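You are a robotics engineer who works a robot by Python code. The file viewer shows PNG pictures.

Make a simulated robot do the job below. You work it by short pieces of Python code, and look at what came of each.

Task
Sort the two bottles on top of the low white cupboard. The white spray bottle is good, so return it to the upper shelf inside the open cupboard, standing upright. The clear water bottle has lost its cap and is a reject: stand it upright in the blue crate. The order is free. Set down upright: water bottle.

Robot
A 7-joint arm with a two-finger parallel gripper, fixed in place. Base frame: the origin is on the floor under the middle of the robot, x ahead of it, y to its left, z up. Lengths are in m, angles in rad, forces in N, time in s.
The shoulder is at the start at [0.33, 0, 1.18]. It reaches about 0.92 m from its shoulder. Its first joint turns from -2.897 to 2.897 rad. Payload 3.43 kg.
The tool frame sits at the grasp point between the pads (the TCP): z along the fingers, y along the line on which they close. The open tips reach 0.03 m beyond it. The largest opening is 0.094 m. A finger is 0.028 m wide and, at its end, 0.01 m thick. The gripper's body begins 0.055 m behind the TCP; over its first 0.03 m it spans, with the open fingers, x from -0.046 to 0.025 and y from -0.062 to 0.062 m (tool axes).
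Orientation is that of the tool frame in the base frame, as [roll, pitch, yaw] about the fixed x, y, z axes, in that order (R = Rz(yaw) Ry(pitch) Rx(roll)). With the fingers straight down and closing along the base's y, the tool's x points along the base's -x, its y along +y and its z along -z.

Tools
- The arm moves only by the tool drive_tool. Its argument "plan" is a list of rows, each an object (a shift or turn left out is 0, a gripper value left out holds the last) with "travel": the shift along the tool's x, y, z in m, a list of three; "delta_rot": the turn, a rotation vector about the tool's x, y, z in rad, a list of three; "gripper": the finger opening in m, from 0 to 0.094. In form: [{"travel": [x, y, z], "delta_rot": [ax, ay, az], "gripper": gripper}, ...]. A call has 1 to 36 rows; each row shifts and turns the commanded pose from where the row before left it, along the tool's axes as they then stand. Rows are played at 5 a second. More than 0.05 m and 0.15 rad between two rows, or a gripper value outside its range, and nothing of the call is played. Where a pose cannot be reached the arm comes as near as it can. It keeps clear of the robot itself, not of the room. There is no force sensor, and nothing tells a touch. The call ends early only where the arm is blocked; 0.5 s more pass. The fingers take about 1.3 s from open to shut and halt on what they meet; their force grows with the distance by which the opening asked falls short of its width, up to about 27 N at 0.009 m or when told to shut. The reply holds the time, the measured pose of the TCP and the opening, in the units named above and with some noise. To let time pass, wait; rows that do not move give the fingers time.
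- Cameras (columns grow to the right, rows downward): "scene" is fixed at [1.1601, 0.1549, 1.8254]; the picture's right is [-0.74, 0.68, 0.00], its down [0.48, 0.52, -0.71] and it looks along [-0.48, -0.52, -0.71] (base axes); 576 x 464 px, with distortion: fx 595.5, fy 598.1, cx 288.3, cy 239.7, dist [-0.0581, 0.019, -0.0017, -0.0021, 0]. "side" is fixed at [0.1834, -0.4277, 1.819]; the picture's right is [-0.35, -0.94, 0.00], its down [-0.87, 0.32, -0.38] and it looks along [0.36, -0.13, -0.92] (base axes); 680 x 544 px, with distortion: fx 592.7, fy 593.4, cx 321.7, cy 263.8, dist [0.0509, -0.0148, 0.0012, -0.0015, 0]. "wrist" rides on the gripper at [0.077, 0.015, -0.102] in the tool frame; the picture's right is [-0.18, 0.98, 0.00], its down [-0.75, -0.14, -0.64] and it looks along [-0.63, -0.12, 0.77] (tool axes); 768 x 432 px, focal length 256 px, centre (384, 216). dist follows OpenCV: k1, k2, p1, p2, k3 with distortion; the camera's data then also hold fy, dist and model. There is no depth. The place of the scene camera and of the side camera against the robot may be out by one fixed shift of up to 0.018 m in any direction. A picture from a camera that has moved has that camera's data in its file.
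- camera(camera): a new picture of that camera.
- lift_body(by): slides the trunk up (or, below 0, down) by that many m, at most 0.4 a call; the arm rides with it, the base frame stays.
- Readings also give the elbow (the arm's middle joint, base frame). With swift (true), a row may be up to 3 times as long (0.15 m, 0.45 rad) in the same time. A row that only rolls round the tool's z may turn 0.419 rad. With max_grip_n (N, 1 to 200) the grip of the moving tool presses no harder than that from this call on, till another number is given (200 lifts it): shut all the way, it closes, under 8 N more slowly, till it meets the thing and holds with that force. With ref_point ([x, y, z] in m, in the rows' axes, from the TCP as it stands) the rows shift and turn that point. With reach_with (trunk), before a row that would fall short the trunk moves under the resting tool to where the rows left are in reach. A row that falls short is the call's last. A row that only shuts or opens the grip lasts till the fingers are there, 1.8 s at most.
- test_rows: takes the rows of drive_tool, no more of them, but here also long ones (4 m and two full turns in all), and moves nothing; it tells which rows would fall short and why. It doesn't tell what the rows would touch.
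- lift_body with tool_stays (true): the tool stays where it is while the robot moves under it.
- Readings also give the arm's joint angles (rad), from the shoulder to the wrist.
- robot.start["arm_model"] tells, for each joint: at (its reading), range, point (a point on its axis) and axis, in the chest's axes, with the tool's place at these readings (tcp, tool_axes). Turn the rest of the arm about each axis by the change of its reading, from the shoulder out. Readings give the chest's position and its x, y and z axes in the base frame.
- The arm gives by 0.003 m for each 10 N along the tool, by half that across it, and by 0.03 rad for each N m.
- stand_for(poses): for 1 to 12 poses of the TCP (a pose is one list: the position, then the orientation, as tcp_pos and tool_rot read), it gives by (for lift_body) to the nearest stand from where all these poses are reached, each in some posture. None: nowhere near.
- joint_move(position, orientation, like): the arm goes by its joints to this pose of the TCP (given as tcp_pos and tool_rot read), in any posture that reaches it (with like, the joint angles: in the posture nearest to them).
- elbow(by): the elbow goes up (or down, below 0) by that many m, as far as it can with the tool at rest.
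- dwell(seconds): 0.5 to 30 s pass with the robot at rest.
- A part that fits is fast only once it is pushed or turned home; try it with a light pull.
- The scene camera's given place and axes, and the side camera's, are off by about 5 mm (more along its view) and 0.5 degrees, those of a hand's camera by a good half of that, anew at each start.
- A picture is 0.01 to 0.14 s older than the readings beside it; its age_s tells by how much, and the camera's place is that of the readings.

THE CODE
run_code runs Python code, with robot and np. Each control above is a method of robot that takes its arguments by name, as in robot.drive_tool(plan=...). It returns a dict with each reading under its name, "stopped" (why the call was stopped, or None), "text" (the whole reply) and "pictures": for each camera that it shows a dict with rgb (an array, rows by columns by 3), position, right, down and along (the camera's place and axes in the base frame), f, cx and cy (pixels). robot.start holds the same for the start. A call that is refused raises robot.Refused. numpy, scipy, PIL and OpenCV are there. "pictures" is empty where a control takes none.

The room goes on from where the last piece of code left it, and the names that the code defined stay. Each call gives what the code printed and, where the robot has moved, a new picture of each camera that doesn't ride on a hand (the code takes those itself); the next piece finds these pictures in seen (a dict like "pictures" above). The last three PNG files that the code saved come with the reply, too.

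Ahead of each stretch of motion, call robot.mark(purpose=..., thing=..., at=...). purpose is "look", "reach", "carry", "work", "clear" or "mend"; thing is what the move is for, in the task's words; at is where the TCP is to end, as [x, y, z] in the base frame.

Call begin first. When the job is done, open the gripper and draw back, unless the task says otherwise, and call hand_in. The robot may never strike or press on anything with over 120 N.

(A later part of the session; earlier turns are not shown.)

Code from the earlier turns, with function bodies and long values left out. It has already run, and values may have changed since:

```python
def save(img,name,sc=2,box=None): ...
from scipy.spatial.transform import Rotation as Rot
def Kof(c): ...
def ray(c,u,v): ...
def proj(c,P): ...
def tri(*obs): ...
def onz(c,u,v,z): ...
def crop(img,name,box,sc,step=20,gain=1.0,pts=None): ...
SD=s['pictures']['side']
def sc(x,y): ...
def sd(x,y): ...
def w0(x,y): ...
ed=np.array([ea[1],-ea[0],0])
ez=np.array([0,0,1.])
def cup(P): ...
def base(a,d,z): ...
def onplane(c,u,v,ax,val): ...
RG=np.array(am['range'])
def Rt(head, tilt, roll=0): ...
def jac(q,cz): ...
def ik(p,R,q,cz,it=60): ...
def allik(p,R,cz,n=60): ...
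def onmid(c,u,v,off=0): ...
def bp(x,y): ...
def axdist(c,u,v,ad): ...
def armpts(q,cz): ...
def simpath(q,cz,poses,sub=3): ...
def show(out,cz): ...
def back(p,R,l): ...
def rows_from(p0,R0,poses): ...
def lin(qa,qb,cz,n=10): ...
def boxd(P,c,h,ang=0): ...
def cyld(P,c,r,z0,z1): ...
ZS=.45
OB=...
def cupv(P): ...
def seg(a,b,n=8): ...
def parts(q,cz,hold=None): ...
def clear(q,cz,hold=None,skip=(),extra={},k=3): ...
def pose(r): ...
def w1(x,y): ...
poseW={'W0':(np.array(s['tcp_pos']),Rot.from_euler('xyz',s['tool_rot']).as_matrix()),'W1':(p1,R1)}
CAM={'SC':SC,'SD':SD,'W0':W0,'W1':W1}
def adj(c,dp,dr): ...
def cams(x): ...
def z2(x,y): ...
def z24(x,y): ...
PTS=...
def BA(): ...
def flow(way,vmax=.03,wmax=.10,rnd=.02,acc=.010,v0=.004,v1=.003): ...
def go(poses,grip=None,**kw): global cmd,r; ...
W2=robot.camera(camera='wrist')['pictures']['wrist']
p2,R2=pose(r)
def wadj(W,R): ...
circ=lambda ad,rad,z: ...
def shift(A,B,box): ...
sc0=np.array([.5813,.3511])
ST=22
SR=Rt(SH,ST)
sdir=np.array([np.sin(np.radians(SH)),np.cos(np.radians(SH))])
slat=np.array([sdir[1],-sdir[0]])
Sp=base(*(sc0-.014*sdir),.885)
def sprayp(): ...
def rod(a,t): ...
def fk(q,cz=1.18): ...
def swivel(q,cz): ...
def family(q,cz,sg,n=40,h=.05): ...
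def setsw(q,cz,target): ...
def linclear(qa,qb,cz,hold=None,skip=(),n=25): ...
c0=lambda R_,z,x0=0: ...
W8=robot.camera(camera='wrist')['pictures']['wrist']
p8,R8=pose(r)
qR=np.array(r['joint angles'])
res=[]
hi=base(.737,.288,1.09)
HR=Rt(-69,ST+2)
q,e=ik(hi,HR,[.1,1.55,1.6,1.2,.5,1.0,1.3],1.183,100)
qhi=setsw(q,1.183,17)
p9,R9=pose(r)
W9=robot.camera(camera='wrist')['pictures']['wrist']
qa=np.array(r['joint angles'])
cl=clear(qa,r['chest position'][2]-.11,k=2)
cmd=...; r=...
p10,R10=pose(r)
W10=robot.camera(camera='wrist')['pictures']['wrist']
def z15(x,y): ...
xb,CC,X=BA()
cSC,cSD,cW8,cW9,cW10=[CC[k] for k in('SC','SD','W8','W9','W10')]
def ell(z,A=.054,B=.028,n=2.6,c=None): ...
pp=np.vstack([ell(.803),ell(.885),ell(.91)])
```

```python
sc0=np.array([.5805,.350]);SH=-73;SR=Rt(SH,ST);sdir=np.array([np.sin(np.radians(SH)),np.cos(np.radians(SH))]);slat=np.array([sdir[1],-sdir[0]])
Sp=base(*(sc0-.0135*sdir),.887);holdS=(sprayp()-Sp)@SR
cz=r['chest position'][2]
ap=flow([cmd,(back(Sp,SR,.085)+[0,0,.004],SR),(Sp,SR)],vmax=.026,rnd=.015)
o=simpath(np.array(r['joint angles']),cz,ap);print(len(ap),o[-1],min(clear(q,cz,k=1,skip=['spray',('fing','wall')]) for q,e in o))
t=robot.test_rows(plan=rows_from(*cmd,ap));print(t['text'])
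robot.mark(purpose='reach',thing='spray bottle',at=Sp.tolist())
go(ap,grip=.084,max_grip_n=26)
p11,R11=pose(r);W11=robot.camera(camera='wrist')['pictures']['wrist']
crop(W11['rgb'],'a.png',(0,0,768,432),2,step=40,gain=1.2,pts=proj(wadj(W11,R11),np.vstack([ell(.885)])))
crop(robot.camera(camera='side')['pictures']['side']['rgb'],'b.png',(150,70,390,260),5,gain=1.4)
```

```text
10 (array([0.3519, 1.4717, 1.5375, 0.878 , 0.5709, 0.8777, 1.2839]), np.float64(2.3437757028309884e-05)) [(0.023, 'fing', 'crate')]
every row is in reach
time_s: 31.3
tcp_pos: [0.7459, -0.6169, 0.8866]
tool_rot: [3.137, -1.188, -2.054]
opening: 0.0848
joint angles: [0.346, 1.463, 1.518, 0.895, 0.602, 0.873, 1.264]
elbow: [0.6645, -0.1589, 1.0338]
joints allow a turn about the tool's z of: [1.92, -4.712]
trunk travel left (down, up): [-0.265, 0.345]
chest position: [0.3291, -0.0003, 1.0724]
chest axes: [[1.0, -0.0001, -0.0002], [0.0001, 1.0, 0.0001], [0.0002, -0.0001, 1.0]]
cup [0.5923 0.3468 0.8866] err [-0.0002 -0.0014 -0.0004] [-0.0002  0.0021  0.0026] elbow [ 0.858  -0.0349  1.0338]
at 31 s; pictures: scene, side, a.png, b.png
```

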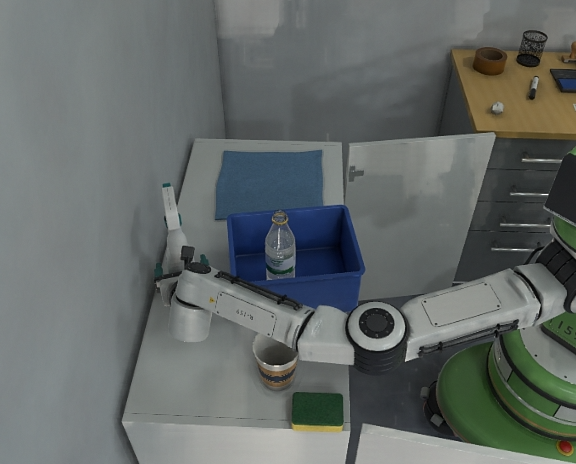

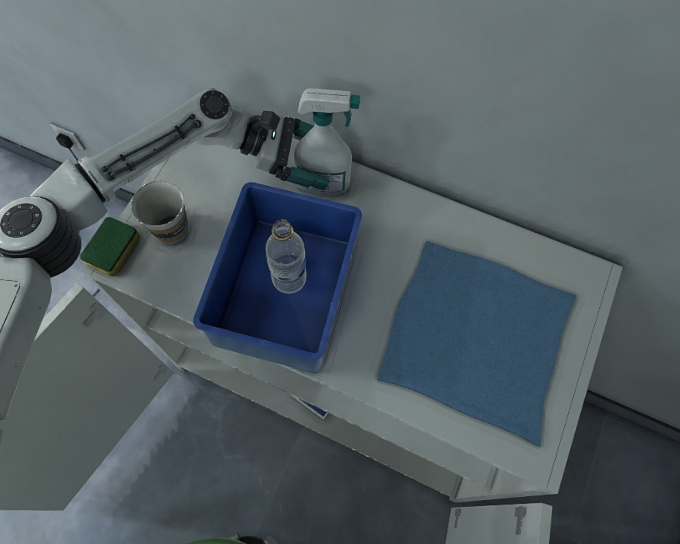

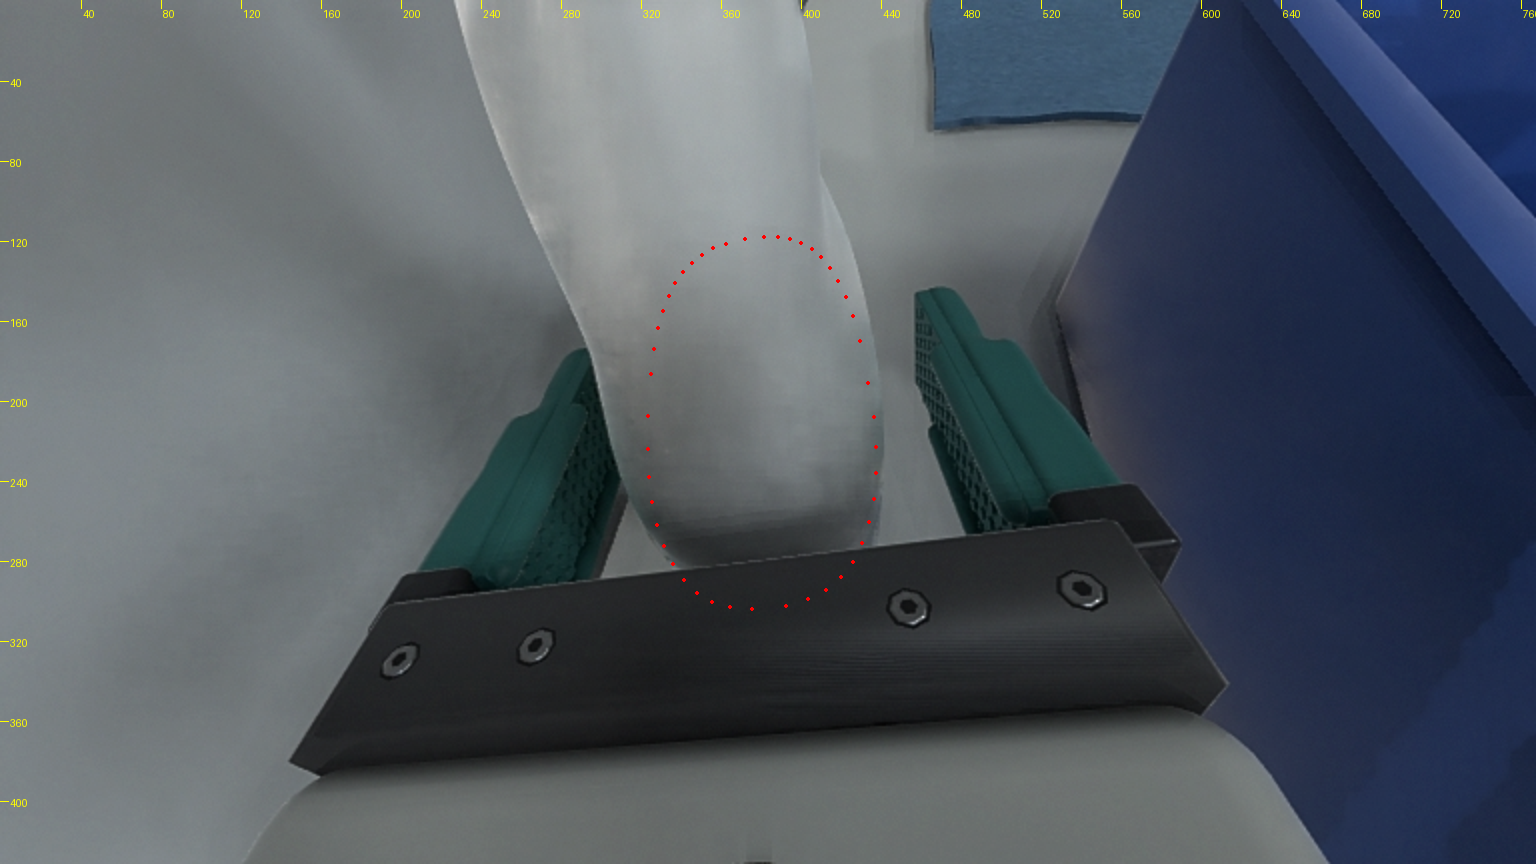

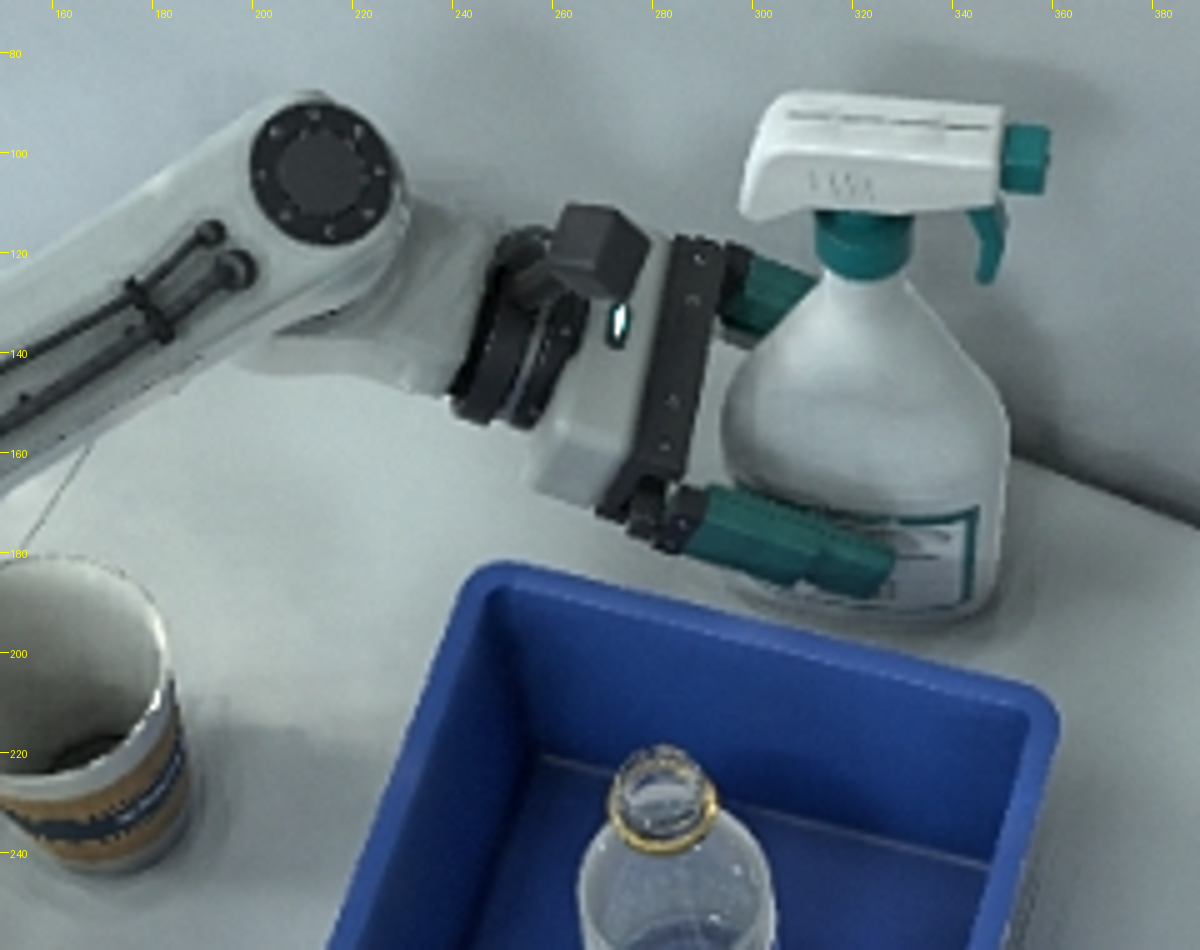

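```python
cz=r['chest position'][2];qS=np.array(r['joint angles']);OB.pop('spray',None)
OB['wall']=lambda P:.435-np.atleast_2d(P)[:,1]
def mkB(aP,hP,sw,dB=-.135,zB=ZS+.13):
    PR=Rt(hP,ST);Bp=base(aP,dB,zB);q,e=ik(Bp,PR,[.5,.35,1.7,1.8,.8,-1.5,1.7],cz,100);return Bp,PR,setsw(q,cz,sw)
Bs=[mkB(.38,-8,-60),mkB(.36,-15,-62),mkB(.42,-5,-62)]
for A_,hA in[((.27,-.14,1.03),-73),((.22,-.14,1.0),-80),((.27,-.18,1.03),-73),((.25,-.14,.95),-73),((.25,-.14,1.03),-55),((.22,-.16,.95),-60),((.22,-.16,1.0),-95)]:
    way=[(Sp,SR),(Sp+[0,0,.20]-.01*ed,SR),(base(.40,.27,1.11),Rt((2*SH+hA)/3,ST)),(base(A_[0],-.04,max(A_[2],1.03)),Rt(hA,ST)),(base(*A_),Rt(hA,ST))]
    f=flow(way,vmax=.04,rnd=.03);o=simpath(qS,cz,f);qq=np.array([q for q,e in o])
    print(A_,hA,len(f),np.round(qq[-1],2),'sw',round(swivel(qq[-1],cz)),'err',round(max(e for q,e in o),3),'minq6',np.abs(qq[:,5]).min().round(2),'maxq2',qq[:,1].max().round(2),min(clear(q,cz,hold=holdS,k=1)[0] for q in qq[5:]))
    for Bp,PR,qB in Bs: print('     ',linclear(qq[-1],qB,cz,hold=holdS))
```

```text
(0.27, -0.14, 1.03) -73 26 [ 0.73  2.12  1.6   2.25 -0.62 -0.77  1.44] sw 34 err 0.145 minq6 0.05 maxq2 2.16 (0.033, 'fing', 'wall')
      ((-0.045, 'fore', 'crate', np.float64(0.5)), 'tilt', 8, 'dev', np.float64(0.167), 'zmin', np.float64(0.58))
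      ((-0.042, 'fore', 'crate', np.float64(0.5)), 'tilt', 7, 'dev', np.float64(0.165), 'zmin', np.float64(0.58))
      ((-0.04, 'fore', 'crate', np.float64(0.46)), 'tilt', 4, 'dev', np.float64(0.185), 'zmin', np.float64(0.58))
(0.22, -0.14, 1.0) -80 27 [ 0.87  2.09  1.75  2.11 -0.49 -0.62  1.41] sw 37 err 0.119 minq6 0.01 maxq2 2.16 (0.033, 'fing', 'wall')
      ((-0.049, 'fore', 'crate', np.float64(0.46)), 'tilt', 6, 'dev', np.float64(0.146), 'zmin', np.float64(0.58))
      ((-0.046, 'fore', 'crate', np.float64(0.46)), 'tilt', 5, 'dev', np.float64(0.142), 'zmin', np.float64(0.58))
      ((-0.043, 'fore', 'crate', np.float64(0.42)), 'tilt', 3, 'dev', np.float64(0.165), 'zmin', np.float64(0.58))
(0.27, -0.18, 1.03) -73 27 [ 0.8   2.13  1.57  2.31 -0.64 -0.9   1.4 ] sw 34 err 0.146 minq6 0.05 maxq2 2.16 (0.033, 'fing', 'wall')
      ((-0.038, 'fore', 'crate', np.float64(0.5)), 'tilt', 9, 'dev', np.float64(0.17), 'zmin', np.float64(0.58))
      ((-0.039, 'fore', 'crate', np.float64(0.5)), 'tilt', 9, 'dev', np.float64(0.167), 'zmin', np.float64(0.58))
      ((-0.034, 'fore', 'crate', np.float64(0.46)), 'tilt', 5, 'dev', np.float64(0.184), 'zmin', np.float64(0.58))
(0.25, -0.14, 0.95) -73 27 [ 0.84  1.89  1.73  2.23 -0.41 -0.9   1.47] sw 27 err 0.145 minq6 0.04 maxq2 2.16 (0.033, 'fing', 'wall')
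      ((-0.044, 'fore', 'crate', np.float64(0.42)), 'tilt', 6, 'dev', np.float64(0.121), 'zmin', np.float64(0.58))
      ((-0.04, 'fore', 'crate', np.float64(0.42)), 'tilt', 6, 'dev', np.float64(0.118), 'zmin', np.float64(0.58))
      ((-0.039, 'fore', 'crate', np.float64(0.38)), 'tilt', 2, 'dev', np.float64(0.136), 'zmin', np.float64(0.58))
(0.25, -0.14, 1.03) -55 26 [ 0.95  2.08  1.61  2.18 -0.72 -1.22  1.37] sw 32 err 0.225 minq6 0.04 maxq2 2.16 (0.019, 'wrist', 'water')
      ((-0.043, 'fore', 'crate', np.float64(0.5)), 'tilt', 4, 'dev', np.float64(0.151), 'zmin', np.float64(0.58))
      ((-0.046, 'fore', 'crate', np.float64(0.5)), 'tilt', 4, 'dev', np.float64(0.151), 'zmin', np.float64(0.58))
      ((-0.045, 'fore', 'crate', np.float64(0.46)), 'tilt', 2, 'dev', np.float64(0.172), 'zmin', np.float64(0.58))
(0.22, -0.16, 0.95) -60 28 [ 1.06  1.89  1.75  2.16 -0.48 -1.24  1.35] sw 27 err 0.211 minq6 0.06 maxq2 2.16 (0.027, 'wrist', 'water')
      ((-0.039, 'fore', 'crate', np.float64(0.42)), 'tilt', 4, 'dev', np.float64(0.11), 'zmin', np.float64(0.58))
      ((-0.031, 'fore', 'crate', np.float64(0.42)), 'tilt', 3, 'dev', np.float64(0.108), 'zmin', np.float64(0.58))
      ((-0.04, 'fore', 'crate', np.float64(0.38)), 'tilt', 1, 'dev', np.float64(0.128), 'zmin', np.float64(0.58))
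(0.22, -0.16, 1.0) -95 27 [ 0.86  2.16  1.83  2.12 -0.19 -0.33  1.18] sw 43 err 0.047 minq6 0.01 maxq2 2.16 (0.034, 'fing', 'wall')
      ((-0.044, 'fore', 'crate', np.float64(0.46)), 'tilt', 13, 'dev', np.float64(0.151), 'zmin', np.float64(0.58))
      ((-0.05, 'fore', 'crate', np.float64(0.46)), 'tilt', 12, 'dev', np.float64(0.145), 'zmin', np.float64(0.58))
      ((-0.043, 'fore', 'crate', np.float64(0.46)), 'tilt', 9, 'dev', np.float64(0.167), 'zmin', np.float64(0.58))
at 31 s; pictures: none, as the robot has not moved
```

```python
import time
HANDP=np.array([[x,y,z] for x,y in[(.025,.062),(.025,-.062),(-.025,.062),(-.025,-.062),(-.046,0)] for z in(-.055,-.115)]+[[x,y,.03] for x in(-.014,.014) for y in(-.042,.042)])
tU=np.linspace(0,1,6)[:,None];tF=np.linspace(0,1,7)[:,None]
TOOLP=np.vstack([[[0,0,-.16]],[[.082,.015,-.108]],HANDP,holdS[::2]]);RAD=np.r_[[.06]*6,[.065]*2,[.052]*7,[.056]*2,.056,.022,np.zeros(len(TOOLP)-2)]
def allpts(q,cz):
    p,R,pts,axs=fk(q,cz);fo=pts[5]-.0646*axs[5]
    return np.vstack([pts[1]+(pts[3]-pts[1])*tU,pts[3]-.03*axs[3],pts[3]+.03*axs[3],pts[4]+(fo-pts[4])*tF,fo,pts[5]+.01*axs[5],TOOLP@R.T+p]),p,R
def pathcl(qs,cz):
    A=[allpts(q,cz) for q in qs];P=cupv(np.vstack([a[0] for a in A]));rad=np.tile(RAD,len(qs))
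    D=np.min([f(P) for f in OB.values()],0)-rad
    ps=np.array([a[1] for a in A]);tl=np.array([np.arccos(np.clip((a[2]@SR.T@ez)[2],-1,1)) for a in A])
    return D.reshape(len(qs),-1).min(1),ps,tl
def devi(ps):
    u=ps[-1]-ps[0];L=np.linalg.norm(u);u/=L;w=ps-ps[0];return np.linalg.norm(w-np.clip(w@u,0,L)[:,None]*u,axis=1).max()
def cma(f,x0,sg,n=60,lam=24,seed=0):
    g=np.random.default_rng(seed);m=x0.copy();C=np.diag(sg**2);best=(f(m),m.copy());w=np.log(lam/2+.5)-np.log(np.arange(1,lam//2+1));w/=w.sum()
    for i in range(n):
        Xs=g.multivariate_normal(m,C,lam);fs=np.array([f(x) for x in Xs]);o=np.argsort(fs);El=Xs[o[:lam//2]]
        if fs[o[0]]<best[0]:best=(fs[o[0]],Xs[o[0]].copy())
        C=.7*C+.3*((El-m).T*w)@(El-m);m=w@El
    return best
T=np.linspace(0,1,14)[:,None]
Bp,PR,qB=mkB(.38,-8,-62,dB=-.15);print(qB,clear(qB,cz,hold=holdS))
for nm,way in {'up':[(Sp,SR),(Sp+[0,0,.25]-.03*ed,SR)],'up+right':[(Sp,SR),(Sp+[0,0,.20]-.01*ed,SR),(base(.40,.28,1.10),Rt(-80,ST))]}.items():
    o=simpath(qS,cz,flow(way,vmax=.04));q0=o[-1][0];print(nm,q0,swivel(q0,cz))
    def cost(x,show=False):
        x=np.clip(x,RG[:,0]+.12,RG[:,1]-.12)
        d1,ps1,t1=pathcl(q0+(x-q0)*T,cz);d2,ps2,t2=pathcl(x+(qB-x)*T,cz);d=np.r_[d1[1:],d2[:-1]]
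        L=np.linalg.norm(np.diff(np.vstack([ps1,ps2]),axis=0),axis=1).sum();tl=max(t1.max(),t2.max());dv=max(devi(ps1),devi(ps2))
        if show:print(' x',np.round(x,3),cup(ps1[-1]),'sw',round(swivel(x,cz)),'d',np.round(d,3),'L',round(L,2),'tilt',np.degrees(np.r_[t1,t2]).round(),'dev',devi(ps1),devi(ps2))
        return 30*max(0,.075-d.min())+3*np.maximum(0,.075-d).sum()+.5*L+1.0*tl+20*max(0,dv-.16)+.05*(np.abs(x-q0).max()+np.abs(x-qB).max())+max(0,ps1[[0,-1],2].min()-.03-ps1[:,2].min())*20
    t0=time.time();b=cma(cost,np.array([.9,1.3,1.2,2.1,-.3,-1.2,1.8]),np.ones(7)*.3,n=50);print(b[0],time.time()-t0);cost(b[1],True)
```

```text
[ 0.4514  0.3391  2.0147  1.8314  0.8837 -1.6334  1.6588] [(0.064, 'wrist', 'body'), (0.072, 'held', 'top'), (0.095, 'held', 'shelf')]
up [0.2449 1.8601 1.4747 1.0655 0.4959 0.9242 0.9265] 15.474018569064066
5.784249154460195 5.1335790157318115
 x [ 0.739  2.042  1.778  2.446 -0.14  -0.553  1.482] [ 0.3028 -0.2211  0.9513] sw 37 d [ 0.094  0.11   0.107  0.088  0.073  0.065  0.075  0.1    0.09   0.088
  0.099  0.118  0.14   0.14   0.117  0.095  0.072  0.029 -0.011 -0.021
 -0.01   0.01   0.009  0.01   0.025  0.039] L 1.28 tilt [ 0.  3.  6.  9. 11. 12. 13. 13. 13. 12. 11. 10. 10. 11. 11. 11. 12. 13.
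 14. 15. 15. 14. 13. 11.  9.  6.  3.  0.] dev 0.15982027382287955 0.15480798409947966
up+right [0.5301 1.8449 1.5698 1.1137 0.5435 0.72   0.8529] 19.166973974952292
4.738425395779344 5.07810115814209
 x [ 1.134  2.044  2.037  2.446 -0.058 -0.994  1.225] [ 0.2703 -0.2594  0.8974] sw 46 d [ 0.099  0.082  0.08   0.093  0.105  0.088  0.075  0.078  0.094  0.118
  0.145  0.156  0.156  0.156  0.156  0.112  0.064  0.021 -0.005 -0.005
  0.003  0.023  0.027  0.05   0.048  0.056] L 1.13 tilt [ 0.  3.  6.  8.  9. 10. 11. 10. 10.  9.  8.  8.  8. 10. 10.  9.  8.  9.
 10. 11. 11. 11. 11. 10.  8.  6.  3.  0.] dev 0.16013153406724026 0.10206944048704177
at 31 s; pictures: none, as the robot has not moved
```

```python
def mkq(A_,h,sw,seed=None,cz_=None):
    c=cz if cz_ is None else cz_
    q,e=ik(base(*A_),Rt(h,ST),[.9,1.0,.9,2.1,-.3,-1.5,2.2] if seed is None else seed,c,200);return setsw(q,c,sw)
def mkcost(q0,qB,cz):
    def cost(x,show=False):
        x=np.clip(x,RG[:,0]+.12,RG[:,1]-.12)
        d1,ps1,t1=pathcl(q0+(x-q0)*T,cz);d2,ps2,t2=pathcl(x+(qB-x)*T,cz);d=np.r_[d1[1:],d2[:-1]]
        L=np.linalg.norm(np.diff(np.vstack([ps1,ps2]),axis=0),axis=1).sum();tl=max(t1.max(),t2.max());dv=max(devi(ps1),devi(ps2))
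        if show:print(' x',np.round(x,3),cup(ps1[-1]),'sw',round(swivel(x,cz)),'d',np.round(d,3),'L',round(L,2),'tilt',np.degrees(np.r_[t1,t2]).round(),'dev',round(devi(ps1),3),round(devi(ps2),3))
        return 40*max(0,.065-d.min())+3*np.maximum(0,.07-d).sum()+.5*L+1.0*tl+20*max(0,dv-.17)+.05*(np.abs(x-q0).max()+np.abs(x-qB).max())+max(0,ps1[[0,-1],2].min()-.03-ps1[:,2].min())*20
    return cost
opts={'up':([(Sp,SR),(Sp+[0,0,.25]-.03*ed,SR)],0),'up+right':([(Sp,SR),(Sp+[0,0,.20]-.01*ed,SR),(base(.40,.28,1.10),Rt(-80,ST))],0),'trunk':([(Sp,SR),(Sp-.002*ed,SR)],.25)}
for nm,(way,dz) in opts.items():
    q0=simpath(qS,cz,flow(way,vmax=.04))[-1][0];cost=mkcost(q0,qB,cz+dz);print(nm)
    for A_,h,sw in[((.25,-.15,1.0),-45,-50),((.2,-.15,1.0),-20,-20)]:
        x0=mkq(np.array(A_)+[0,0,dz*.4],h,sw,cz_=cz+dz);b=cma(cost,x0,np.ones(7)*.15,n=60,lam=30);print(round(b[0],2));cost(b[1],True)
```

```text
up
3.83
 x [ 2.31   0.986 -0.124  1.906  0.115 -0.681  2.882] [ 0.1157 -0.3349  1.3313] sw -86 d [0.105 0.138 0.117 0.082 0.061 0.049 0.055 0.063 0.082 0.118 0.125 0.102
 0.064 0.064 0.097 0.12  0.135 0.122 0.099 0.07  0.053 0.049 0.049 0.05
 0.049 0.052] L 1.92 tilt [ 0. 14. 27. 40. 52. 62. 71. 77. 81. 82. 80. 75. 69. 61. 61. 54. 46. 39.
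 33. 26. 21. 16. 11.  8.  5.  3.  2.  0.] dev 0.173 0.173
3.83
 x [ 2.309  0.994 -0.102  1.894  0.134 -0.669  2.882] [ 0.1129 -0.3436  1.3346] sw -85 d [0.105 0.138 0.118 0.082 0.062 0.05  0.056 0.064 0.083 0.119 0.125 0.102
 0.065 0.065 0.097 0.12  0.135 0.122 0.098 0.069 0.051 0.05  0.05  0.051
 0.05  0.052] L 1.93 tilt [ 0. 13. 27. 40. 51. 62. 71. 77. 81. 81. 80. 75. 69. 61. 61. 54. 47. 40.
 33. 27. 21. 16. 12.  8.  6.  4.  2.  0.] dev 0.175 0.175
up+right
2.76
 x [ 2.255  1.031  0.261  1.882  0.453 -1.1    2.882] [ 0.0743 -0.4271  1.263 ] sw -68 d [0.107 0.117 0.092 0.073 0.06  0.06  0.076 0.092 0.111 0.138 0.12  0.1
 0.07  0.07  0.1   0.121 0.136 0.12  0.087 0.06  0.06  0.061 0.064 0.064
 0.061 0.06 ] L 1.83 tilt [ 0. 13. 25. 36. 47. 56. 62. 67. 68. 67. 63. 58. 50. 41. 41. 38. 35. 31.
 28. 25. 22. 19. 16. 13. 10.  7.  4.  0.] dev 0.17 0.161
2.76
 x [ 2.256  1.025  0.237  1.909  0.406 -1.071  2.882] [ 0.0837 -0.4281  1.2732] sw -69 d [0.107 0.117 0.091 0.072 0.059 0.059 0.075 0.091 0.11  0.138 0.12  0.101
 0.07  0.07  0.1   0.121 0.136 0.12  0.093 0.059 0.066 0.063 0.065 0.065
 0.061 0.059] L 1.83 tilt [ 0. 12. 25. 36. 47. 56. 62. 67. 69. 68. 64. 59. 51. 43. 43. 39. 35. 31.
 28. 24. 21. 18. 15. 12.  9.  6.  3.  0.] dev 0.17 0.163
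trunk
0.92
 x [ 0.372  1.794  2.376  2.114 -1.021  0.612  2.882] [ 0.4632 -0.1525  1.0816] sw 45 d [0.071 0.1   0.087 0.078 0.07  0.078 0.07  0.07  0.072 0.073 0.089 0.111
 0.136 0.136 0.114 0.093 0.078 0.076 0.076 0.081 0.079 0.08  0.083 0.076
 0.07  0.067] L 0.92 tilt [ 0.  4.  7.  9. 11. 13. 14. 14. 15. 15. 14. 13. 12. 11. 11.  6.  4.  6.
  9. 12. 14. 15. 14. 13. 11.  8.  4.  0.] dev 0.097 0.04
2.13
 x [ 0.54   0.355  0.913  2.446 -0.582 -1.887  2.882] [ 0.4223 -0.1336  1.0933] sw -70 d [0.05  0.059 0.069 0.05  0.051 0.073 0.105 0.117 0.119 0.1   0.091 0.092
 0.138 0.138 0.128 0.113 0.094 0.079 0.072 0.072 0.075 0.075 0.07  0.068
 0.068 0.07 ] L 0.92 tilt [ 0. 11. 20. 26. 30. 30. 28. 24. 19. 16. 16. 19. 25. 30. 30. 33. 35. 36.
 36. 35. 33. 30. 26. 22. 17. 12.  6.  0.] dev 0.17 0.032
at 31 s; pictures: none, as the robot has not moved
```

```python
def trial(dz,aP,hP,czP,mid,hm,hA,aA,dA=-.14,verbose=True):
    c1=cz+dz;L0=Sp+[0,0,dz];PR=Rt(hP,ST);zB=ZS+.125
    way=[(L0,SR)]+([(Sp+[0,0,.22],SR)] if dz<.2 else [])+[(base(*mid),Rt(hm,ST)),(base(aA,dA,1.09),Rt(hA,ST)),(base(aP,dA,zB+c1-czP),PR)]
    f=flow(way,vmax=.04,rnd=.035);o=simpath(qS,c1,f);qq=np.array([q for q,e in o]);d1=pathcl(qq,c1)[0]
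    Pp=base(aP,.105,ZS+.087);f2=flow([(base(aP,dA,zB),PR),(Pp+[0,0,.022],PR),(Pp,PR)]);o2=simpath(qq[-1],czP,f2)
    c2=min(clear(q,czP,k=1,skip=['shelf'])[0] for q,e in o2)
    print((dz,aP,hP,czP,mid,hm,hA,aA),len(f),'err',round(max(e for q,e in o),3),round(max(e for q,e in o2),3),'maxdq',np.abs(np.diff(qq,axis=0)).max().round(2),'q2',qq[:,1].max().round(2),'d',d1.min().round(3),int(d1.argmin()),'B',np.round(qq[-1],2),round(swivel(qq[-1],c1)),'P',np.round(o2[-1][0],2),c2)
    return f,qq
for dz in(.24,.14):
  for aP,czP in((.52,1.17),(.58,1.17),(.45,1.13)):
    for mid,hm,hA,aA in[((.5,.2,1.135),-65,-35,.45),((.42,.22,1.12),-73,-60,.38),((.55,.2,1.135),-40,-10,.5)]:
        trial(dz,aP,-5,czP,mid,hm,hA,aA)
```

```text
(0.24, 0.52, -5, 1.17, (0.5, 0.2, 1.135), -65, -35, 0.45) 27 err 0.078 0.0 maxdq 0.25 q2 1.96 d 0.026 6 B [ 0.65  0.71  2.42  1.65  0.48 -1.84  0.94] -16 P [ 0.74  0.82  2.15  1.04  0.41 -1.17  0.88] (-0.006, 'fore', 'crate')
(0.24, 0.52, -5, 1.17, (0.42, 0.22, 1.12), -73, -60, 0.38) 29 err 0.0 0.0 maxdq 0.18 q2 1.91 d 0.044 0 B [ 0.7   0.73  2.42  1.64  0.43 -1.86  0.9 ] -12 P [ 0.77  0.84  2.18  1.03  0.37 -1.18  0.85] (-0.01, 'fore', 'crate')
(0.24, 0.52, -5, 1.17, (0.55, 0.2, 1.135), -40, -10, 0.5) 29 err 0.059 0.006 maxdq 0.5 q2 2.02 d 0.017 10 B [ 1.29  0.95  2.56  1.5  -0.23 -1.87  0.35] 30 P [ 1.06  0.97  2.52  0.93 -0.02 -1.2   0.54] (-0.016, 'fore', 'crate')
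(0.24, 0.58, -5, 1.17, (0.5, 0.2, 1.135), -65, -35, 0.45) 28 err 0.076 0.022 maxdq 0.25 q2 1.95 d 0.027 6 B [ 0.52  0.77  2.57  1.74  0.5  -1.86  0.87] -9 P [ 0.61  0.88  2.32  1.15  0.41 -1.2   0.8 ] (0.003, 'fore', 'crate')
(0.24, 0.58, -5, 1.17, (0.42, 0.22, 1.12), -73, -60, 0.38) 30 err 0.029 0.022 maxdq 0.18 q2 1.91 d 0.032 29 B [ 0.55  0.78  2.57  1.73  0.48 -1.87  0.85] -7 P [ 0.62  0.88  2.33  1.15  0.4  -1.2   0.79] (0.001, 'fore', 'crate')
(0.24, 0.58, -5, 1.17, (0.55, 0.2, 1.135), -40, -10, 0.5) 29 err 0.122 0.034 maxdq 0.5 q2 2.02 d 0.018 10 B [ 0.79  0.84  2.57  1.69  0.26 -1.93  0.65] 6 P [ 0.71  0.93  2.42  1.12  0.3  -1.23  0.69] (-0.014, 'fore', 'crate')
(0.24, 0.45, -5, 1.13, (0.5, 0.2, 1.135), -65, -35, 0.45) 26 err 0.076 0.0 maxdq 0.25 q2 1.96 d 0.026 6 B [ 0.81  0.71  2.2   1.67  0.44 -1.89  1.07] -20 P [ 0.84  0.84  1.98  1.08  0.35 -1.22  1.03] (-0.01, 'fore', 'crate')
(0.24, 0.45, -5, 1.13, (0.42, 0.22, 1.12), -73, -60, 0.38) 29 err 0.0 0.0 maxdq 0.18 q2 1.91 d 0.044 0 B [ 0.9   0.77  2.22  1.65  0.34 -1.91  0.99] -13 P [ 0.89  0.88  2.05  1.07  0.28 -1.23  0.97] (-0.015, 'fore', 'crate')
(0.24, 0.45, -5, 1.13, (0.55, 0.2, 1.135), -40, -10, 0.5) 28 err 0.064 0.003 maxdq 0.5 q2 2.02 d 0.017 10 B [ 1.56  1.12  2.56  1.47 -0.54 -1.79  0.27] 42 P [ 1.24  1.08  2.55  0.94 -0.25 -1.21  0.56] (-0.009, 'elbow', 'crate')
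(0.14, 0.52, -5, 1.17, (0.5, 0.2, 1.135), -65, -35, 0.45) 32 err 0.137 0.006 maxdq 0.26 q2 2.16 d 0.024 9 B [ 1.27  0.94  2.55  1.51 -0.2  -1.88  0.37] 28 P [ 1.06  0.97  2.52  0.93 -0.02 -1.2   0.54] (-0.016, 'fore', 'crate')
(0.14, 0.52, -5, 1.17, (0.42, 0.22, 1.12), -73, -60, 0.38) 34 err 0.066 0.0 maxdq 0.19 q2 2.16 d 0.02 29 B [ 0.9   0.81  2.44  1.6   0.23 -1.9   0.73] 2 P [ 0.89  0.9   2.32  0.99  0.21 -1.2   0.72] (-0.019, 'fore', 'crate')
(0.14, 0.52, -5, 1.17, (0.55, 0.2, 1.135), -40, -10, 0.5) 33 err 0.063 0.006 maxdq 0.28 q2 2.16 d 0.019 8 B [ 1.29  0.95  2.56  1.5  -0.23 -1.87  0.35] 30 P [ 1.06  0.97  2.52  0.93 -0.02 -1.2   0.54] (-0.016, 'fore', 'crate')
(0.14, 0.58, -5, 1.17, (0.5, 0.2, 1.135), -65, -35, 0.45) 32 err 0.144 0.03 maxdq 0.26 q2 2.16 d 0.021 28 B [ 0.74  0.83  2.57  1.7   0.31 -1.93  0.69] 4 P [ 0.7   0.92  2.41  1.13  0.31 -1.23  0.7 ] (-0.012, 'fore', 'crate')
(0.14, 0.58, -5, 1.17, (0.42, 0.22, 1.12), -73, -60, 0.38) 34 err 0.089 0.024 maxdq 0.19 q2 2.16 d 0.033 33 B [ 0.62  0.8   2.57  1.72  0.42 -1.9   0.79] -3 P [ 0.65  0.9   2.36  1.14  0.36 -1.21  0.75] (-0.005, 'fore', 'crate')
(0.14, 0.58, -5, 1.17, (0.55, 0.2, 1.135), -40, -10, 0.5) 33 err 0.136 0.034 maxdq 0.28 q2 2.16 d 0.018 8 B [ 0.79  0.84  2.57  1.69  0.26 -1.93  0.65] 6 P [ 0.71  0.93  2.42  1.12  0.3  -1.23  0.69] (-0.014, 'fore', 'crate')
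(0.14, 0.45, -5, 1.13, (0.5, 0.2, 1.135), -65, -35, 0.45) 31 err 0.13 0.001 maxdq 0.26 q2 2.16 d 0.025 9 B [ 1.46  1.08  2.49  1.49 -0.42 -1.84  0.36] 34 P [ 1.24  1.08  2.55  0.94 -0.25 -1.21  0.56] (-0.009, 'elbow', 'crate')
(0.14, 0.45, -5, 1.13, (0.42, 0.22, 1.12), -73, -60, 0.38) 32 err 0.047 0.0 maxdq 0.2 q2 2.16 d 0.02 27 B [ 1.06  0.87  2.27  1.61  0.13 -1.94  0.8 ] 1 P [ 0.99  0.96  2.2   1.03  0.12 -1.25  0.84] (-0.022, 'elbow', 'crate')
(0.14, 0.45, -5, 1.13, (0.55, 0.2, 1.135), -40, -10, 0.5) 32 err 0.062 0.003 maxdq 0.27 q2 2.16 d 0.018 8 B [ 1.56  1.13  2.56  1.47 -0.55 -1.78  0.26] 42 P [ 1.24  1.08  2.55  0.94 -0.25 -1.21  0.56] (-0.009, 'elbow', 'crate')
at 31 s; pictures: none, as the robot has not moved
```

```python
T2=np.linspace(0,1,26)[:,None];res=[]
for czP in(1.06,1.0,.95):
  for aP,hP in((.3,-15),(.36,-10),(.42,-5),(.3,-30),(.24,-20)):
    for sw in(-55,-68):
      PR=Rt(hP,ST);Bp=base(aP,-.14,ZS+.125);q,e=ik(Bp,PR,[.5,.35,1.7,1.8,.8,-1.5,1.7],czP,100);qb=setsw(q,czP,sw)
      Pp=base(aP+.1*np.tan(np.radians(hP)),.105,ZS+.087);o2=simpath(qb,czP,[(Bp+(Pp+[0,0,.02]-Bp)*t,PR) for t in(0,.33,.66,1)]+[(Pp,PR)])
      c2=min(clear(q,czP,k=1,skip=['shelf'])[0] for q,e in o2)
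      for dz in(.24,.29,.335):
        c1=cz+dz
        if c1-czP>.4: continue
        d,ps,tl=pathcl(qS+(qb-qS)*T2,c1)
        res.append((round(min(d[2:].min(),c2[0]),3),round(d[2:].min(),3),c2,dz,czP,aP,hP,sw,'tilt',round(np.degrees(tl.max())),'dev',round(devi(ps),3),'sink',round(ps[-1,2]-ps[:,2].min(),3),np.round(qb,2).tolist()))
for x in sorted(res,key=lambda x:-x[0])[:14]:print(x)
```

```text
(0.04, np.float64(0.042), (0.04, 'fore', 'top'), 0.335, 1.06, 0.24, -20, -55, 'tilt', 18, 'dev', np.float64(0.188), 'sink', np.float64(0.0), [1.22, 0.42, 1.31, 1.52, 0.76, -1.43, 1.69])
(0.039, np.float64(0.046), (0.039, 'wrist', 'top'), 0.335, 1.06, 0.24, -20, -68, 'tilt', 21, 'dev', np.float64(0.201), 'sink', np.float64(0.0), [1.33, 0.29, 1.03, 1.54, 0.89, -1.31, 1.81])
(np.float64(0.031), np.float64(0.031), (0.039, 'wrist', 'top'), 0.29, 1.0, 0.24, -20, -68, 'tilt', 24, 'dev', np.float64(0.196), 'sink', np.float64(0.0), [1.26, 0.3, 1.09, 1.72, 0.83, -1.41, 1.95])
(np.float64(0.024), np.float64(0.024), (0.039, 'wrist', 'top'), 0.29, 1.06, 0.24, -20, -68, 'tilt', 21, 'dev', np.float64(0.201), 'sink', np.float64(0.0), [1.33, 0.29, 1.03, 1.54, 0.89, -1.31, 1.81])
(np.float64(0.022), np.float64(0.022), (0.036, 'elbow', 'crate'), 0.29, 1.0, 0.24, -20, -55, 'tilt', 21, 'dev', np.float64(0.186), 'sink', np.float64(0.0), [1.16, 0.45, 1.32, 1.7, 0.72, -1.53, 1.83])
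(np.float64(0.011), np.float64(0.011), (0.04, 'fore', 'top'), 0.29, 1.06, 0.24, -20, -55, 'tilt', 18, 'dev', np.float64(0.188), 'sink', np.float64(0.0), [1.22, 0.42, 1.31, 1.52, 0.76, -1.43, 1.69])
(np.float64(0.004), np.float64(0.004), (0.029, 'elbow', 'crate'), 0.335, 1.06, 0.3, -15, -55, 'tilt', 15, 'dev', np.float64(0.172), 'sink', np.float64(0.0), [0.93, 0.4, 1.59, 1.67, 0.78, -1.54, 1.67])
(np.float64(0.004), np.float64(0.004), (0.041, 'wrist', 'top'), 0.24, 0.95, 0.24, -20, -68, 'tilt', 27, 'dev', np.float64(0.199), 'sink', np.float64(0.0), [1.26, 0.33, 1.06, 1.84, 0.8, -1.49, 2.06])
(np.float64(-0.001), np.float64(-0.001), (0.04, 'wrist', 'top'), 0.24, 0.95, 0.24, -20, -55, 'tilt', 23, 'dev', np.float64(0.19), 'sink', np.float64(0.0), [1.16, 0.48, 1.29, 1.82, 0.68, -1.61, 1.93])
(np.float64(-0.008), np.float64(-0.008), (0.039, 'wrist', 'top'), 0.24, 1.0, 0.24, -20, -68, 'tilt', 24, 'dev', np.float64(0.196), 'sink', np.float64(0.0), [1.26, 0.3, 1.09, 1.72, 0.83, -1.41, 1.95])
(np.float64(-0.009), np.float64(-0.009), (0.04, 'elbow', 'crate'), 0.335, 1.06, 0.3, -15, -68, 'tilt', 16, 'dev', np.float64(0.167), 'sink', np.float64(0.0), [0.88, 0.25, 1.49, 1.69, 0.9, -1.42, 1.78])
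(np.float64(-0.011), np.float64(-0.011), (0.039, 'wrist', 'top'), 0.24, 1.06, 0.24, -20, -68, 'tilt', 21, 'dev', np.float64(0.201), 'sink', np.float64(0.0), [1.33, 0.29, 1.03, 1.54, 0.89, -1.31, 1.81])
(np.float64(-0.013), np.float64(-0.013), (0.036, 'elbow', 'crate'), 0.24, 1.0, 0.24, -20, -55, 'tilt', 21, 'dev', np.float64(0.186), 'sink', np.float64(0.0), [1.16, 0.45, 1.32, 1.7, 0.72, -1.53, 1.83])
(np.float64(-0.017), np.float64(-0.017), (0.032, 'elbow', 'crate'), 0.29, 1.0, 0.3, -15, -55, 'tilt', 18, 'dev', np.float64(0.174), 'sink', np.float64(0.0), [0.9, 0.43, 1.59, 1.85, 0.75, -1.65, 1.8])
at 31 s; pictures: none, as the robot has not moved
```

```python
go([cmd],grip=0.0,max_grip_n=26)
pG,RG_=pose(r)
W12=robot.camera(camera='wrist')['pictures']['wrist']
if .045<r['opening']<.065:
    Pp=base(.40,.105,ZS+.087)
    robot.mark(purpose='carry',thing='spray bottle',at=Pp.tolist())
    r=robot.lift_body(by=.24);print(r['text']);cmd=(Sp+[0,0,.24],SR)
W13=robot.camera(camera='wrist')['pictures']['wrist']
save(np.vstack([W12['rgb'],W13['rgb']]),'w.png',1.5)
```

```text
time_s: 32.7
tcp_pos: [0.7462, -0.6156, 0.886]
tool_rot: [3.134, -1.187, -2.051]
opening: 0.0594
joint angles: [0.344, 1.463, 1.518, 0.897, 0.602, 0.873, 1.262]
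elbow: [0.665, -0.1586, 1.0351]
joints allow a turn about the tool's z of: [1.92, -4.712]
trunk travel left (down, up): [-0.265, 0.345]
chest position: [0.3291, -0.0002, 1.0724]
chest axes: [[1.0, 0.0, -0.0002], [0.0, 1.0, 0.0], [0.0002, 0.0, 1.0]]
cup [0.5934 0.3461 0.886 ] err [ 0.0001 -0.0001 -0.001 ] [0.0012 0.0026 0.0029] elbow [ 0.8586 -0.0348  1.0351]
time_s: 36.0
tcp_pos: [0.7469, -0.6157, 1.1252]
tool_rot: [3.132, -1.184, -2.052]
opening: 0.0594
joint angles: [0.347, 1.477, 1.545, 0.892, 0.571, 0.867, 1.272]
elbow: [0.6665, -0.1598, 1.2743]
trunk travel left (down, up): [-0.505, 0.105]
chest position: [0.3292, 0.0001, 1.3097]
chest axes: [[1.0, 0.0, -0.0004], [0.0, 1.0, 0.0002], [0.0004, -0.0002, 1.0]]
at 36 s; pictures: scene, side, w.png
```

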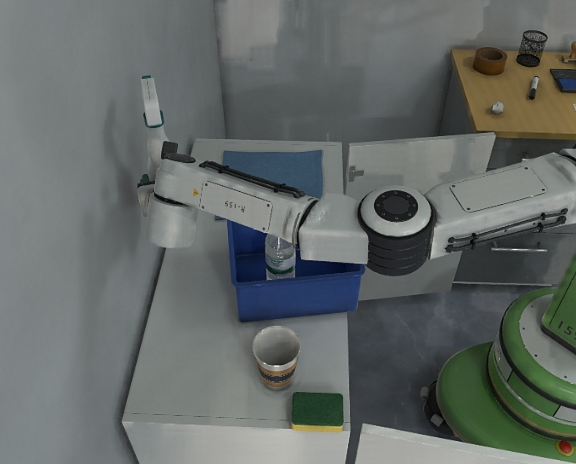

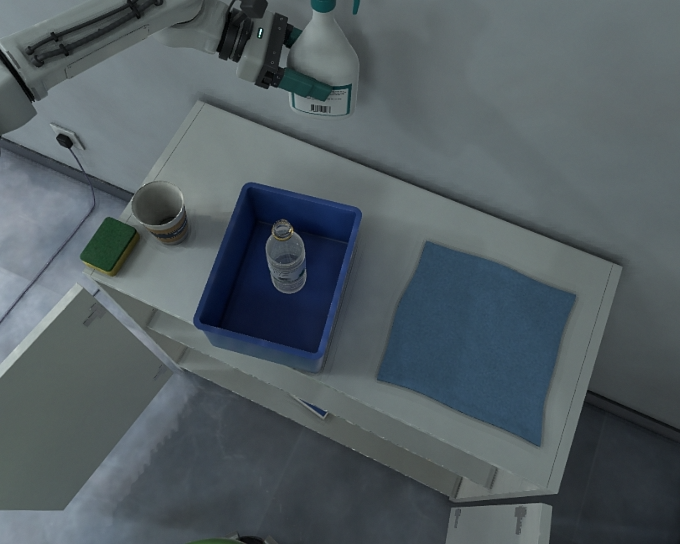

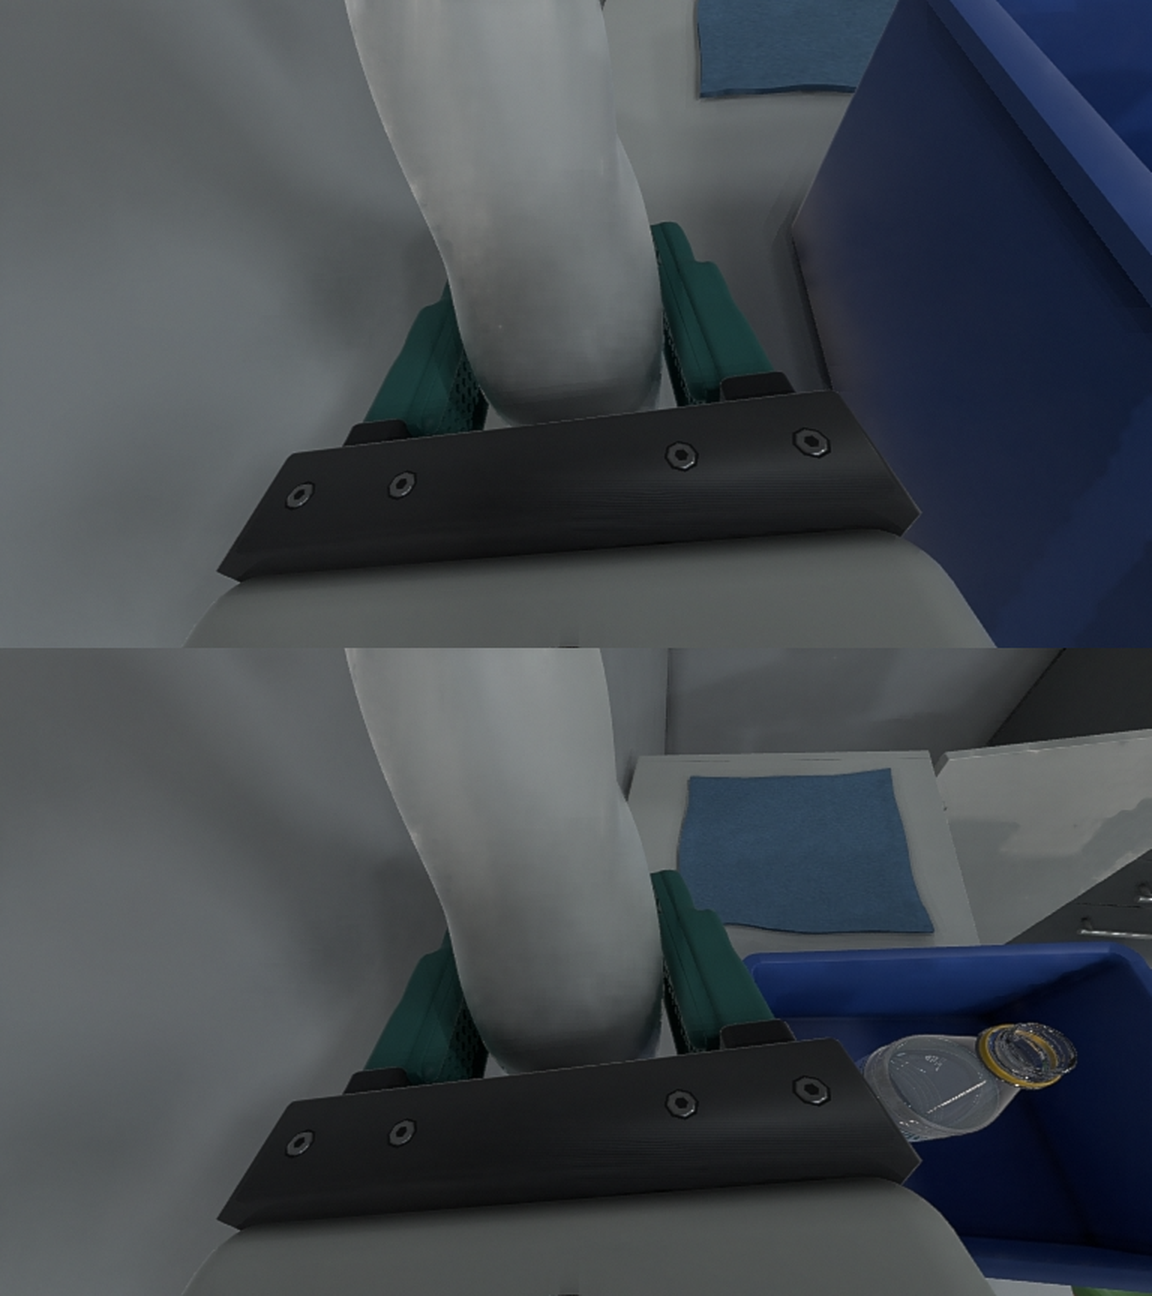

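```python
c1=r['chest position'][2];qL=np.array(r['joint angles']);czP=1.05
aP,hP=.39,-7;PR=Rt(hP,ST);Bp=base(aP,-.145,ZS+.13)
q,e=ik(Bp,PR,[.5,.35,1.7,1.8,.8,-1.5,1.7],czP,100);qB=setsw(q,czP,-63);print(qB,clear(qB,czP,hold=holdS))
Pp=base(aP-.01,.105,ZS+.087)
o2=simpath(qB,czP,[(Bp+(Pp+[0,0,.02]-Bp)*t,PR) for t in(0,.33,.66,1)]+[(Pp,PR)]);print([clear(q,czP,k=2,skip=['shelf']) for q,e in o2],o2[-1])
cands={}
for nm,mid,hm,A_,hA in[('a',(.43,.22,1.125),-73,(.38,-.14,1.07),-60),('b',(.44,.2,1.125),-72,(.36,-.15,1.05),-50),('c',(.45,.2,1.125),-75,(.36,-.15,1.08),-66)]:
    f=flow([cmd,(base(*mid),Rt(hm,ST)),(base(A_[0]+.01,-.02,1.11),Rt((hm+2*hA)/3,ST)),(base(*A_),Rt(hA,ST))],vmax=.038,rnd=.04,acc=.008,v1=.005)
    o=simpath(qL,c1,f);qq=np.array([q for q,e in o]);d1=pathcl(qq,c1)[0];d2,ps,tl=pathcl(qq[-1]+(qB-qq[-1])*T2,c1)
    print(nm,len(f),'err',round(max(e for q,e in o),4),'maxdq',np.abs(np.diff(qq,axis=0)).max().round(2),np.round(qq[-1],2),'d1',d1.round(2),'d2',d2.min().round(3),'tilt',np.degrees(tl.max()).round(),'dev',round(devi(ps),3))
    print('  ',robot.test_rows(plan=rows_from(*cmd,f))['text']);cands[nm]=(f,qq)
```

```text
[ 0.3736  0.3507  2.059   1.9183  0.8833 -1.6648  1.7155] [(0.066, 'wrist', 'body'), (0.067, 'held', 'top'), (0.088, 'held', 'crate')]
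[[(0.066, 'wrist', 'body'), (0.101, 'elbow', 'doorL')], [(0.092, 'elbow', 'doorL'), (0.104, 'upper', 'doorL')], [(0.085, 'cam', 'top'), (0.096, 'elbow', 'doorL')], [(0.044, 'wrist', 'top'), (0.048, 'fore', 'top')], [(0.061, 'wrist', 'top'), (0.065, 'fore', 'top')]] (array([ 0.7406,  0.5444,  1.371 ,  1.3406,  0.6535, -1.1118,  1.6562]), np.float64(2.116006927726601e-06))
a 21 err 0.0002 maxdq 0.14 [ 0.74  1.68  2.06  2.54  0.02 -1.36  1.26] d1 [0.04 0.05 0.07 0.08 0.1  0.09 0.08 0.07 0.07 0.08 0.1  0.1  0.09 0.09
 0.09 0.09 0.1  0.11 0.11 0.12 0.12] d2 0.026 tilt 9.0 dev 0.057
   every row is in reach
b 21 err 0.0002 maxdq 0.17 [ 0.92  1.59  2.06  2.45 -0.05 -1.63  1.2 ] d1 [0.04 0.05 0.07 0.09 0.09 0.08 0.06 0.06 0.07 0.09 0.1  0.1  0.09 0.09
 0.09 0.09 0.1  0.11 0.12 0.12 0.13] d2 0.041 tilt 6.0 dev 0.038
   every row is in reach
c 20 err 0.0002 maxdq 0.15 [ 0.76  1.72  2.03  2.52  0.   -1.24  1.27] d1 [0.04 0.06 0.07 0.1  0.08 0.07 0.06 0.05 0.07 0.09 0.1  0.1  0.09 0.09
 0.1  0.11 0.12 0.13 0.14 0.15] d2 0.023 tilt 9.0 dev 0.066
   every row is in reach
at 36 s; pictures: scene, side
```

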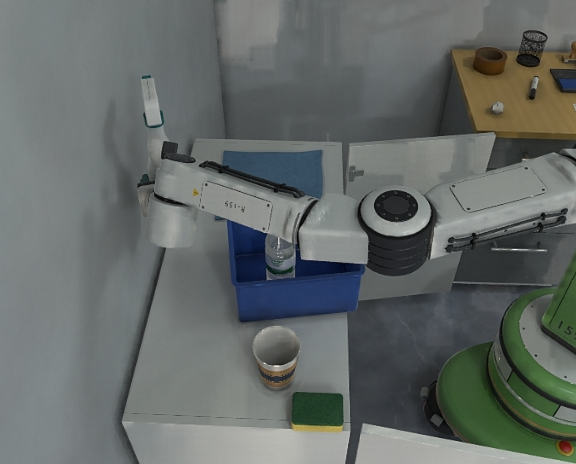

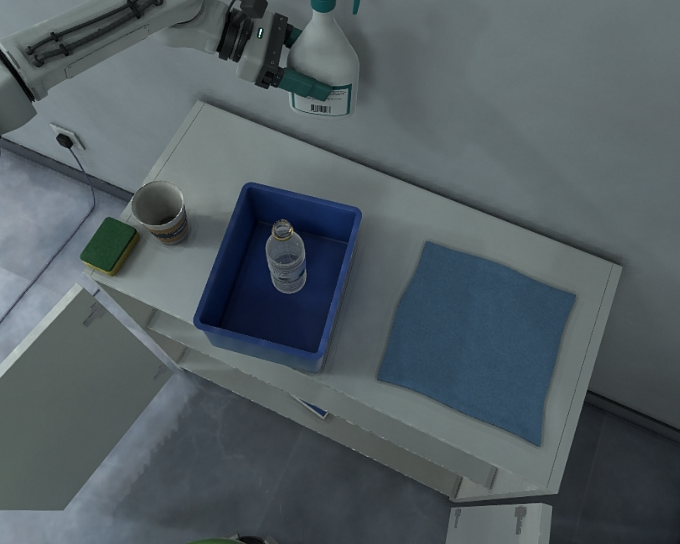

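```python
A_=(.335,-.16,1.04);hA=-46
f=flow([cmd,(base(.43,.21,1.127),Rt(-72,ST)),(base(.345,-.03,1.11),Rt(-56,ST)),(base(*A_),Rt(hA,ST))],vmax=.038,rnd=.04,acc=.008,v1=.005)
o=simpath(qL,c1,f);qq=np.array([q for q,e in o]);d1=pathcl(qq,c1)[0]
print(len(f),max(e for q,e in o),np.abs(np.diff(qq,axis=0)).max(),qq[-1],d1.round(2))
t=robot.test_rows(plan=rows_from(*cmd,f));print(t['text'])
if 'every row' in t['text'] and d1[2:].min()>.04:
    robot.mark(purpose='carry',thing='spray bottle',at=Pp.tolist())
    go(f)
    p14,R14=pose(r);W14=robot.camera(camera='wrist')['pictures']['wrist'];crop(W14['rgb'],'w.png',(0,0,768,432),2,step=40,gain=1.3)
```

```text
22 0.00014588579052505254 0.16581216084106254 [ 1.0616  1.5711  2.0592  2.3581 -0.1137 -1.7234  1.1331] [0.04 0.05 0.07 0.09 0.1  0.09 0.08 0.07 0.08 0.09 0.1  0.1  0.1  0.1
 0.1  0.1  0.11 0.12 0.13 0.14 0.14 0.15]
every row is in reach
time_s: 40.8
tcp_pos: [0.2062, -0.4397, 1.041]
tool_rot: [3.141, -1.182, -1.593]
opening: 0.0594
joint angles: [1.012, 1.517, 2.018, 2.367, -0.086, -1.714, 1.216]
elbow: [0.4931, -0.33, 1.2748]
joints allow a turn about the tool's z of: [2.443, -5.76]
trunk travel left (down, up): [-0.505, 0.105]
chest position: [0.3301, -0.0007, 1.3111]
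chest axes: [[1.0, 0.0, -0.0001], [0.0, 1.0, 0.0002], [0.0001, -0.0002, 1.0]]
cup [ 0.3352 -0.1597  1.041 ] err [ 0.0004 -0.      0.001 ] [ 0.0048  0.0001 -0.0039] elbow [ 0.6158 -0.0348  1.2748]
at 41 s; pictures: scene, side, w.png
```

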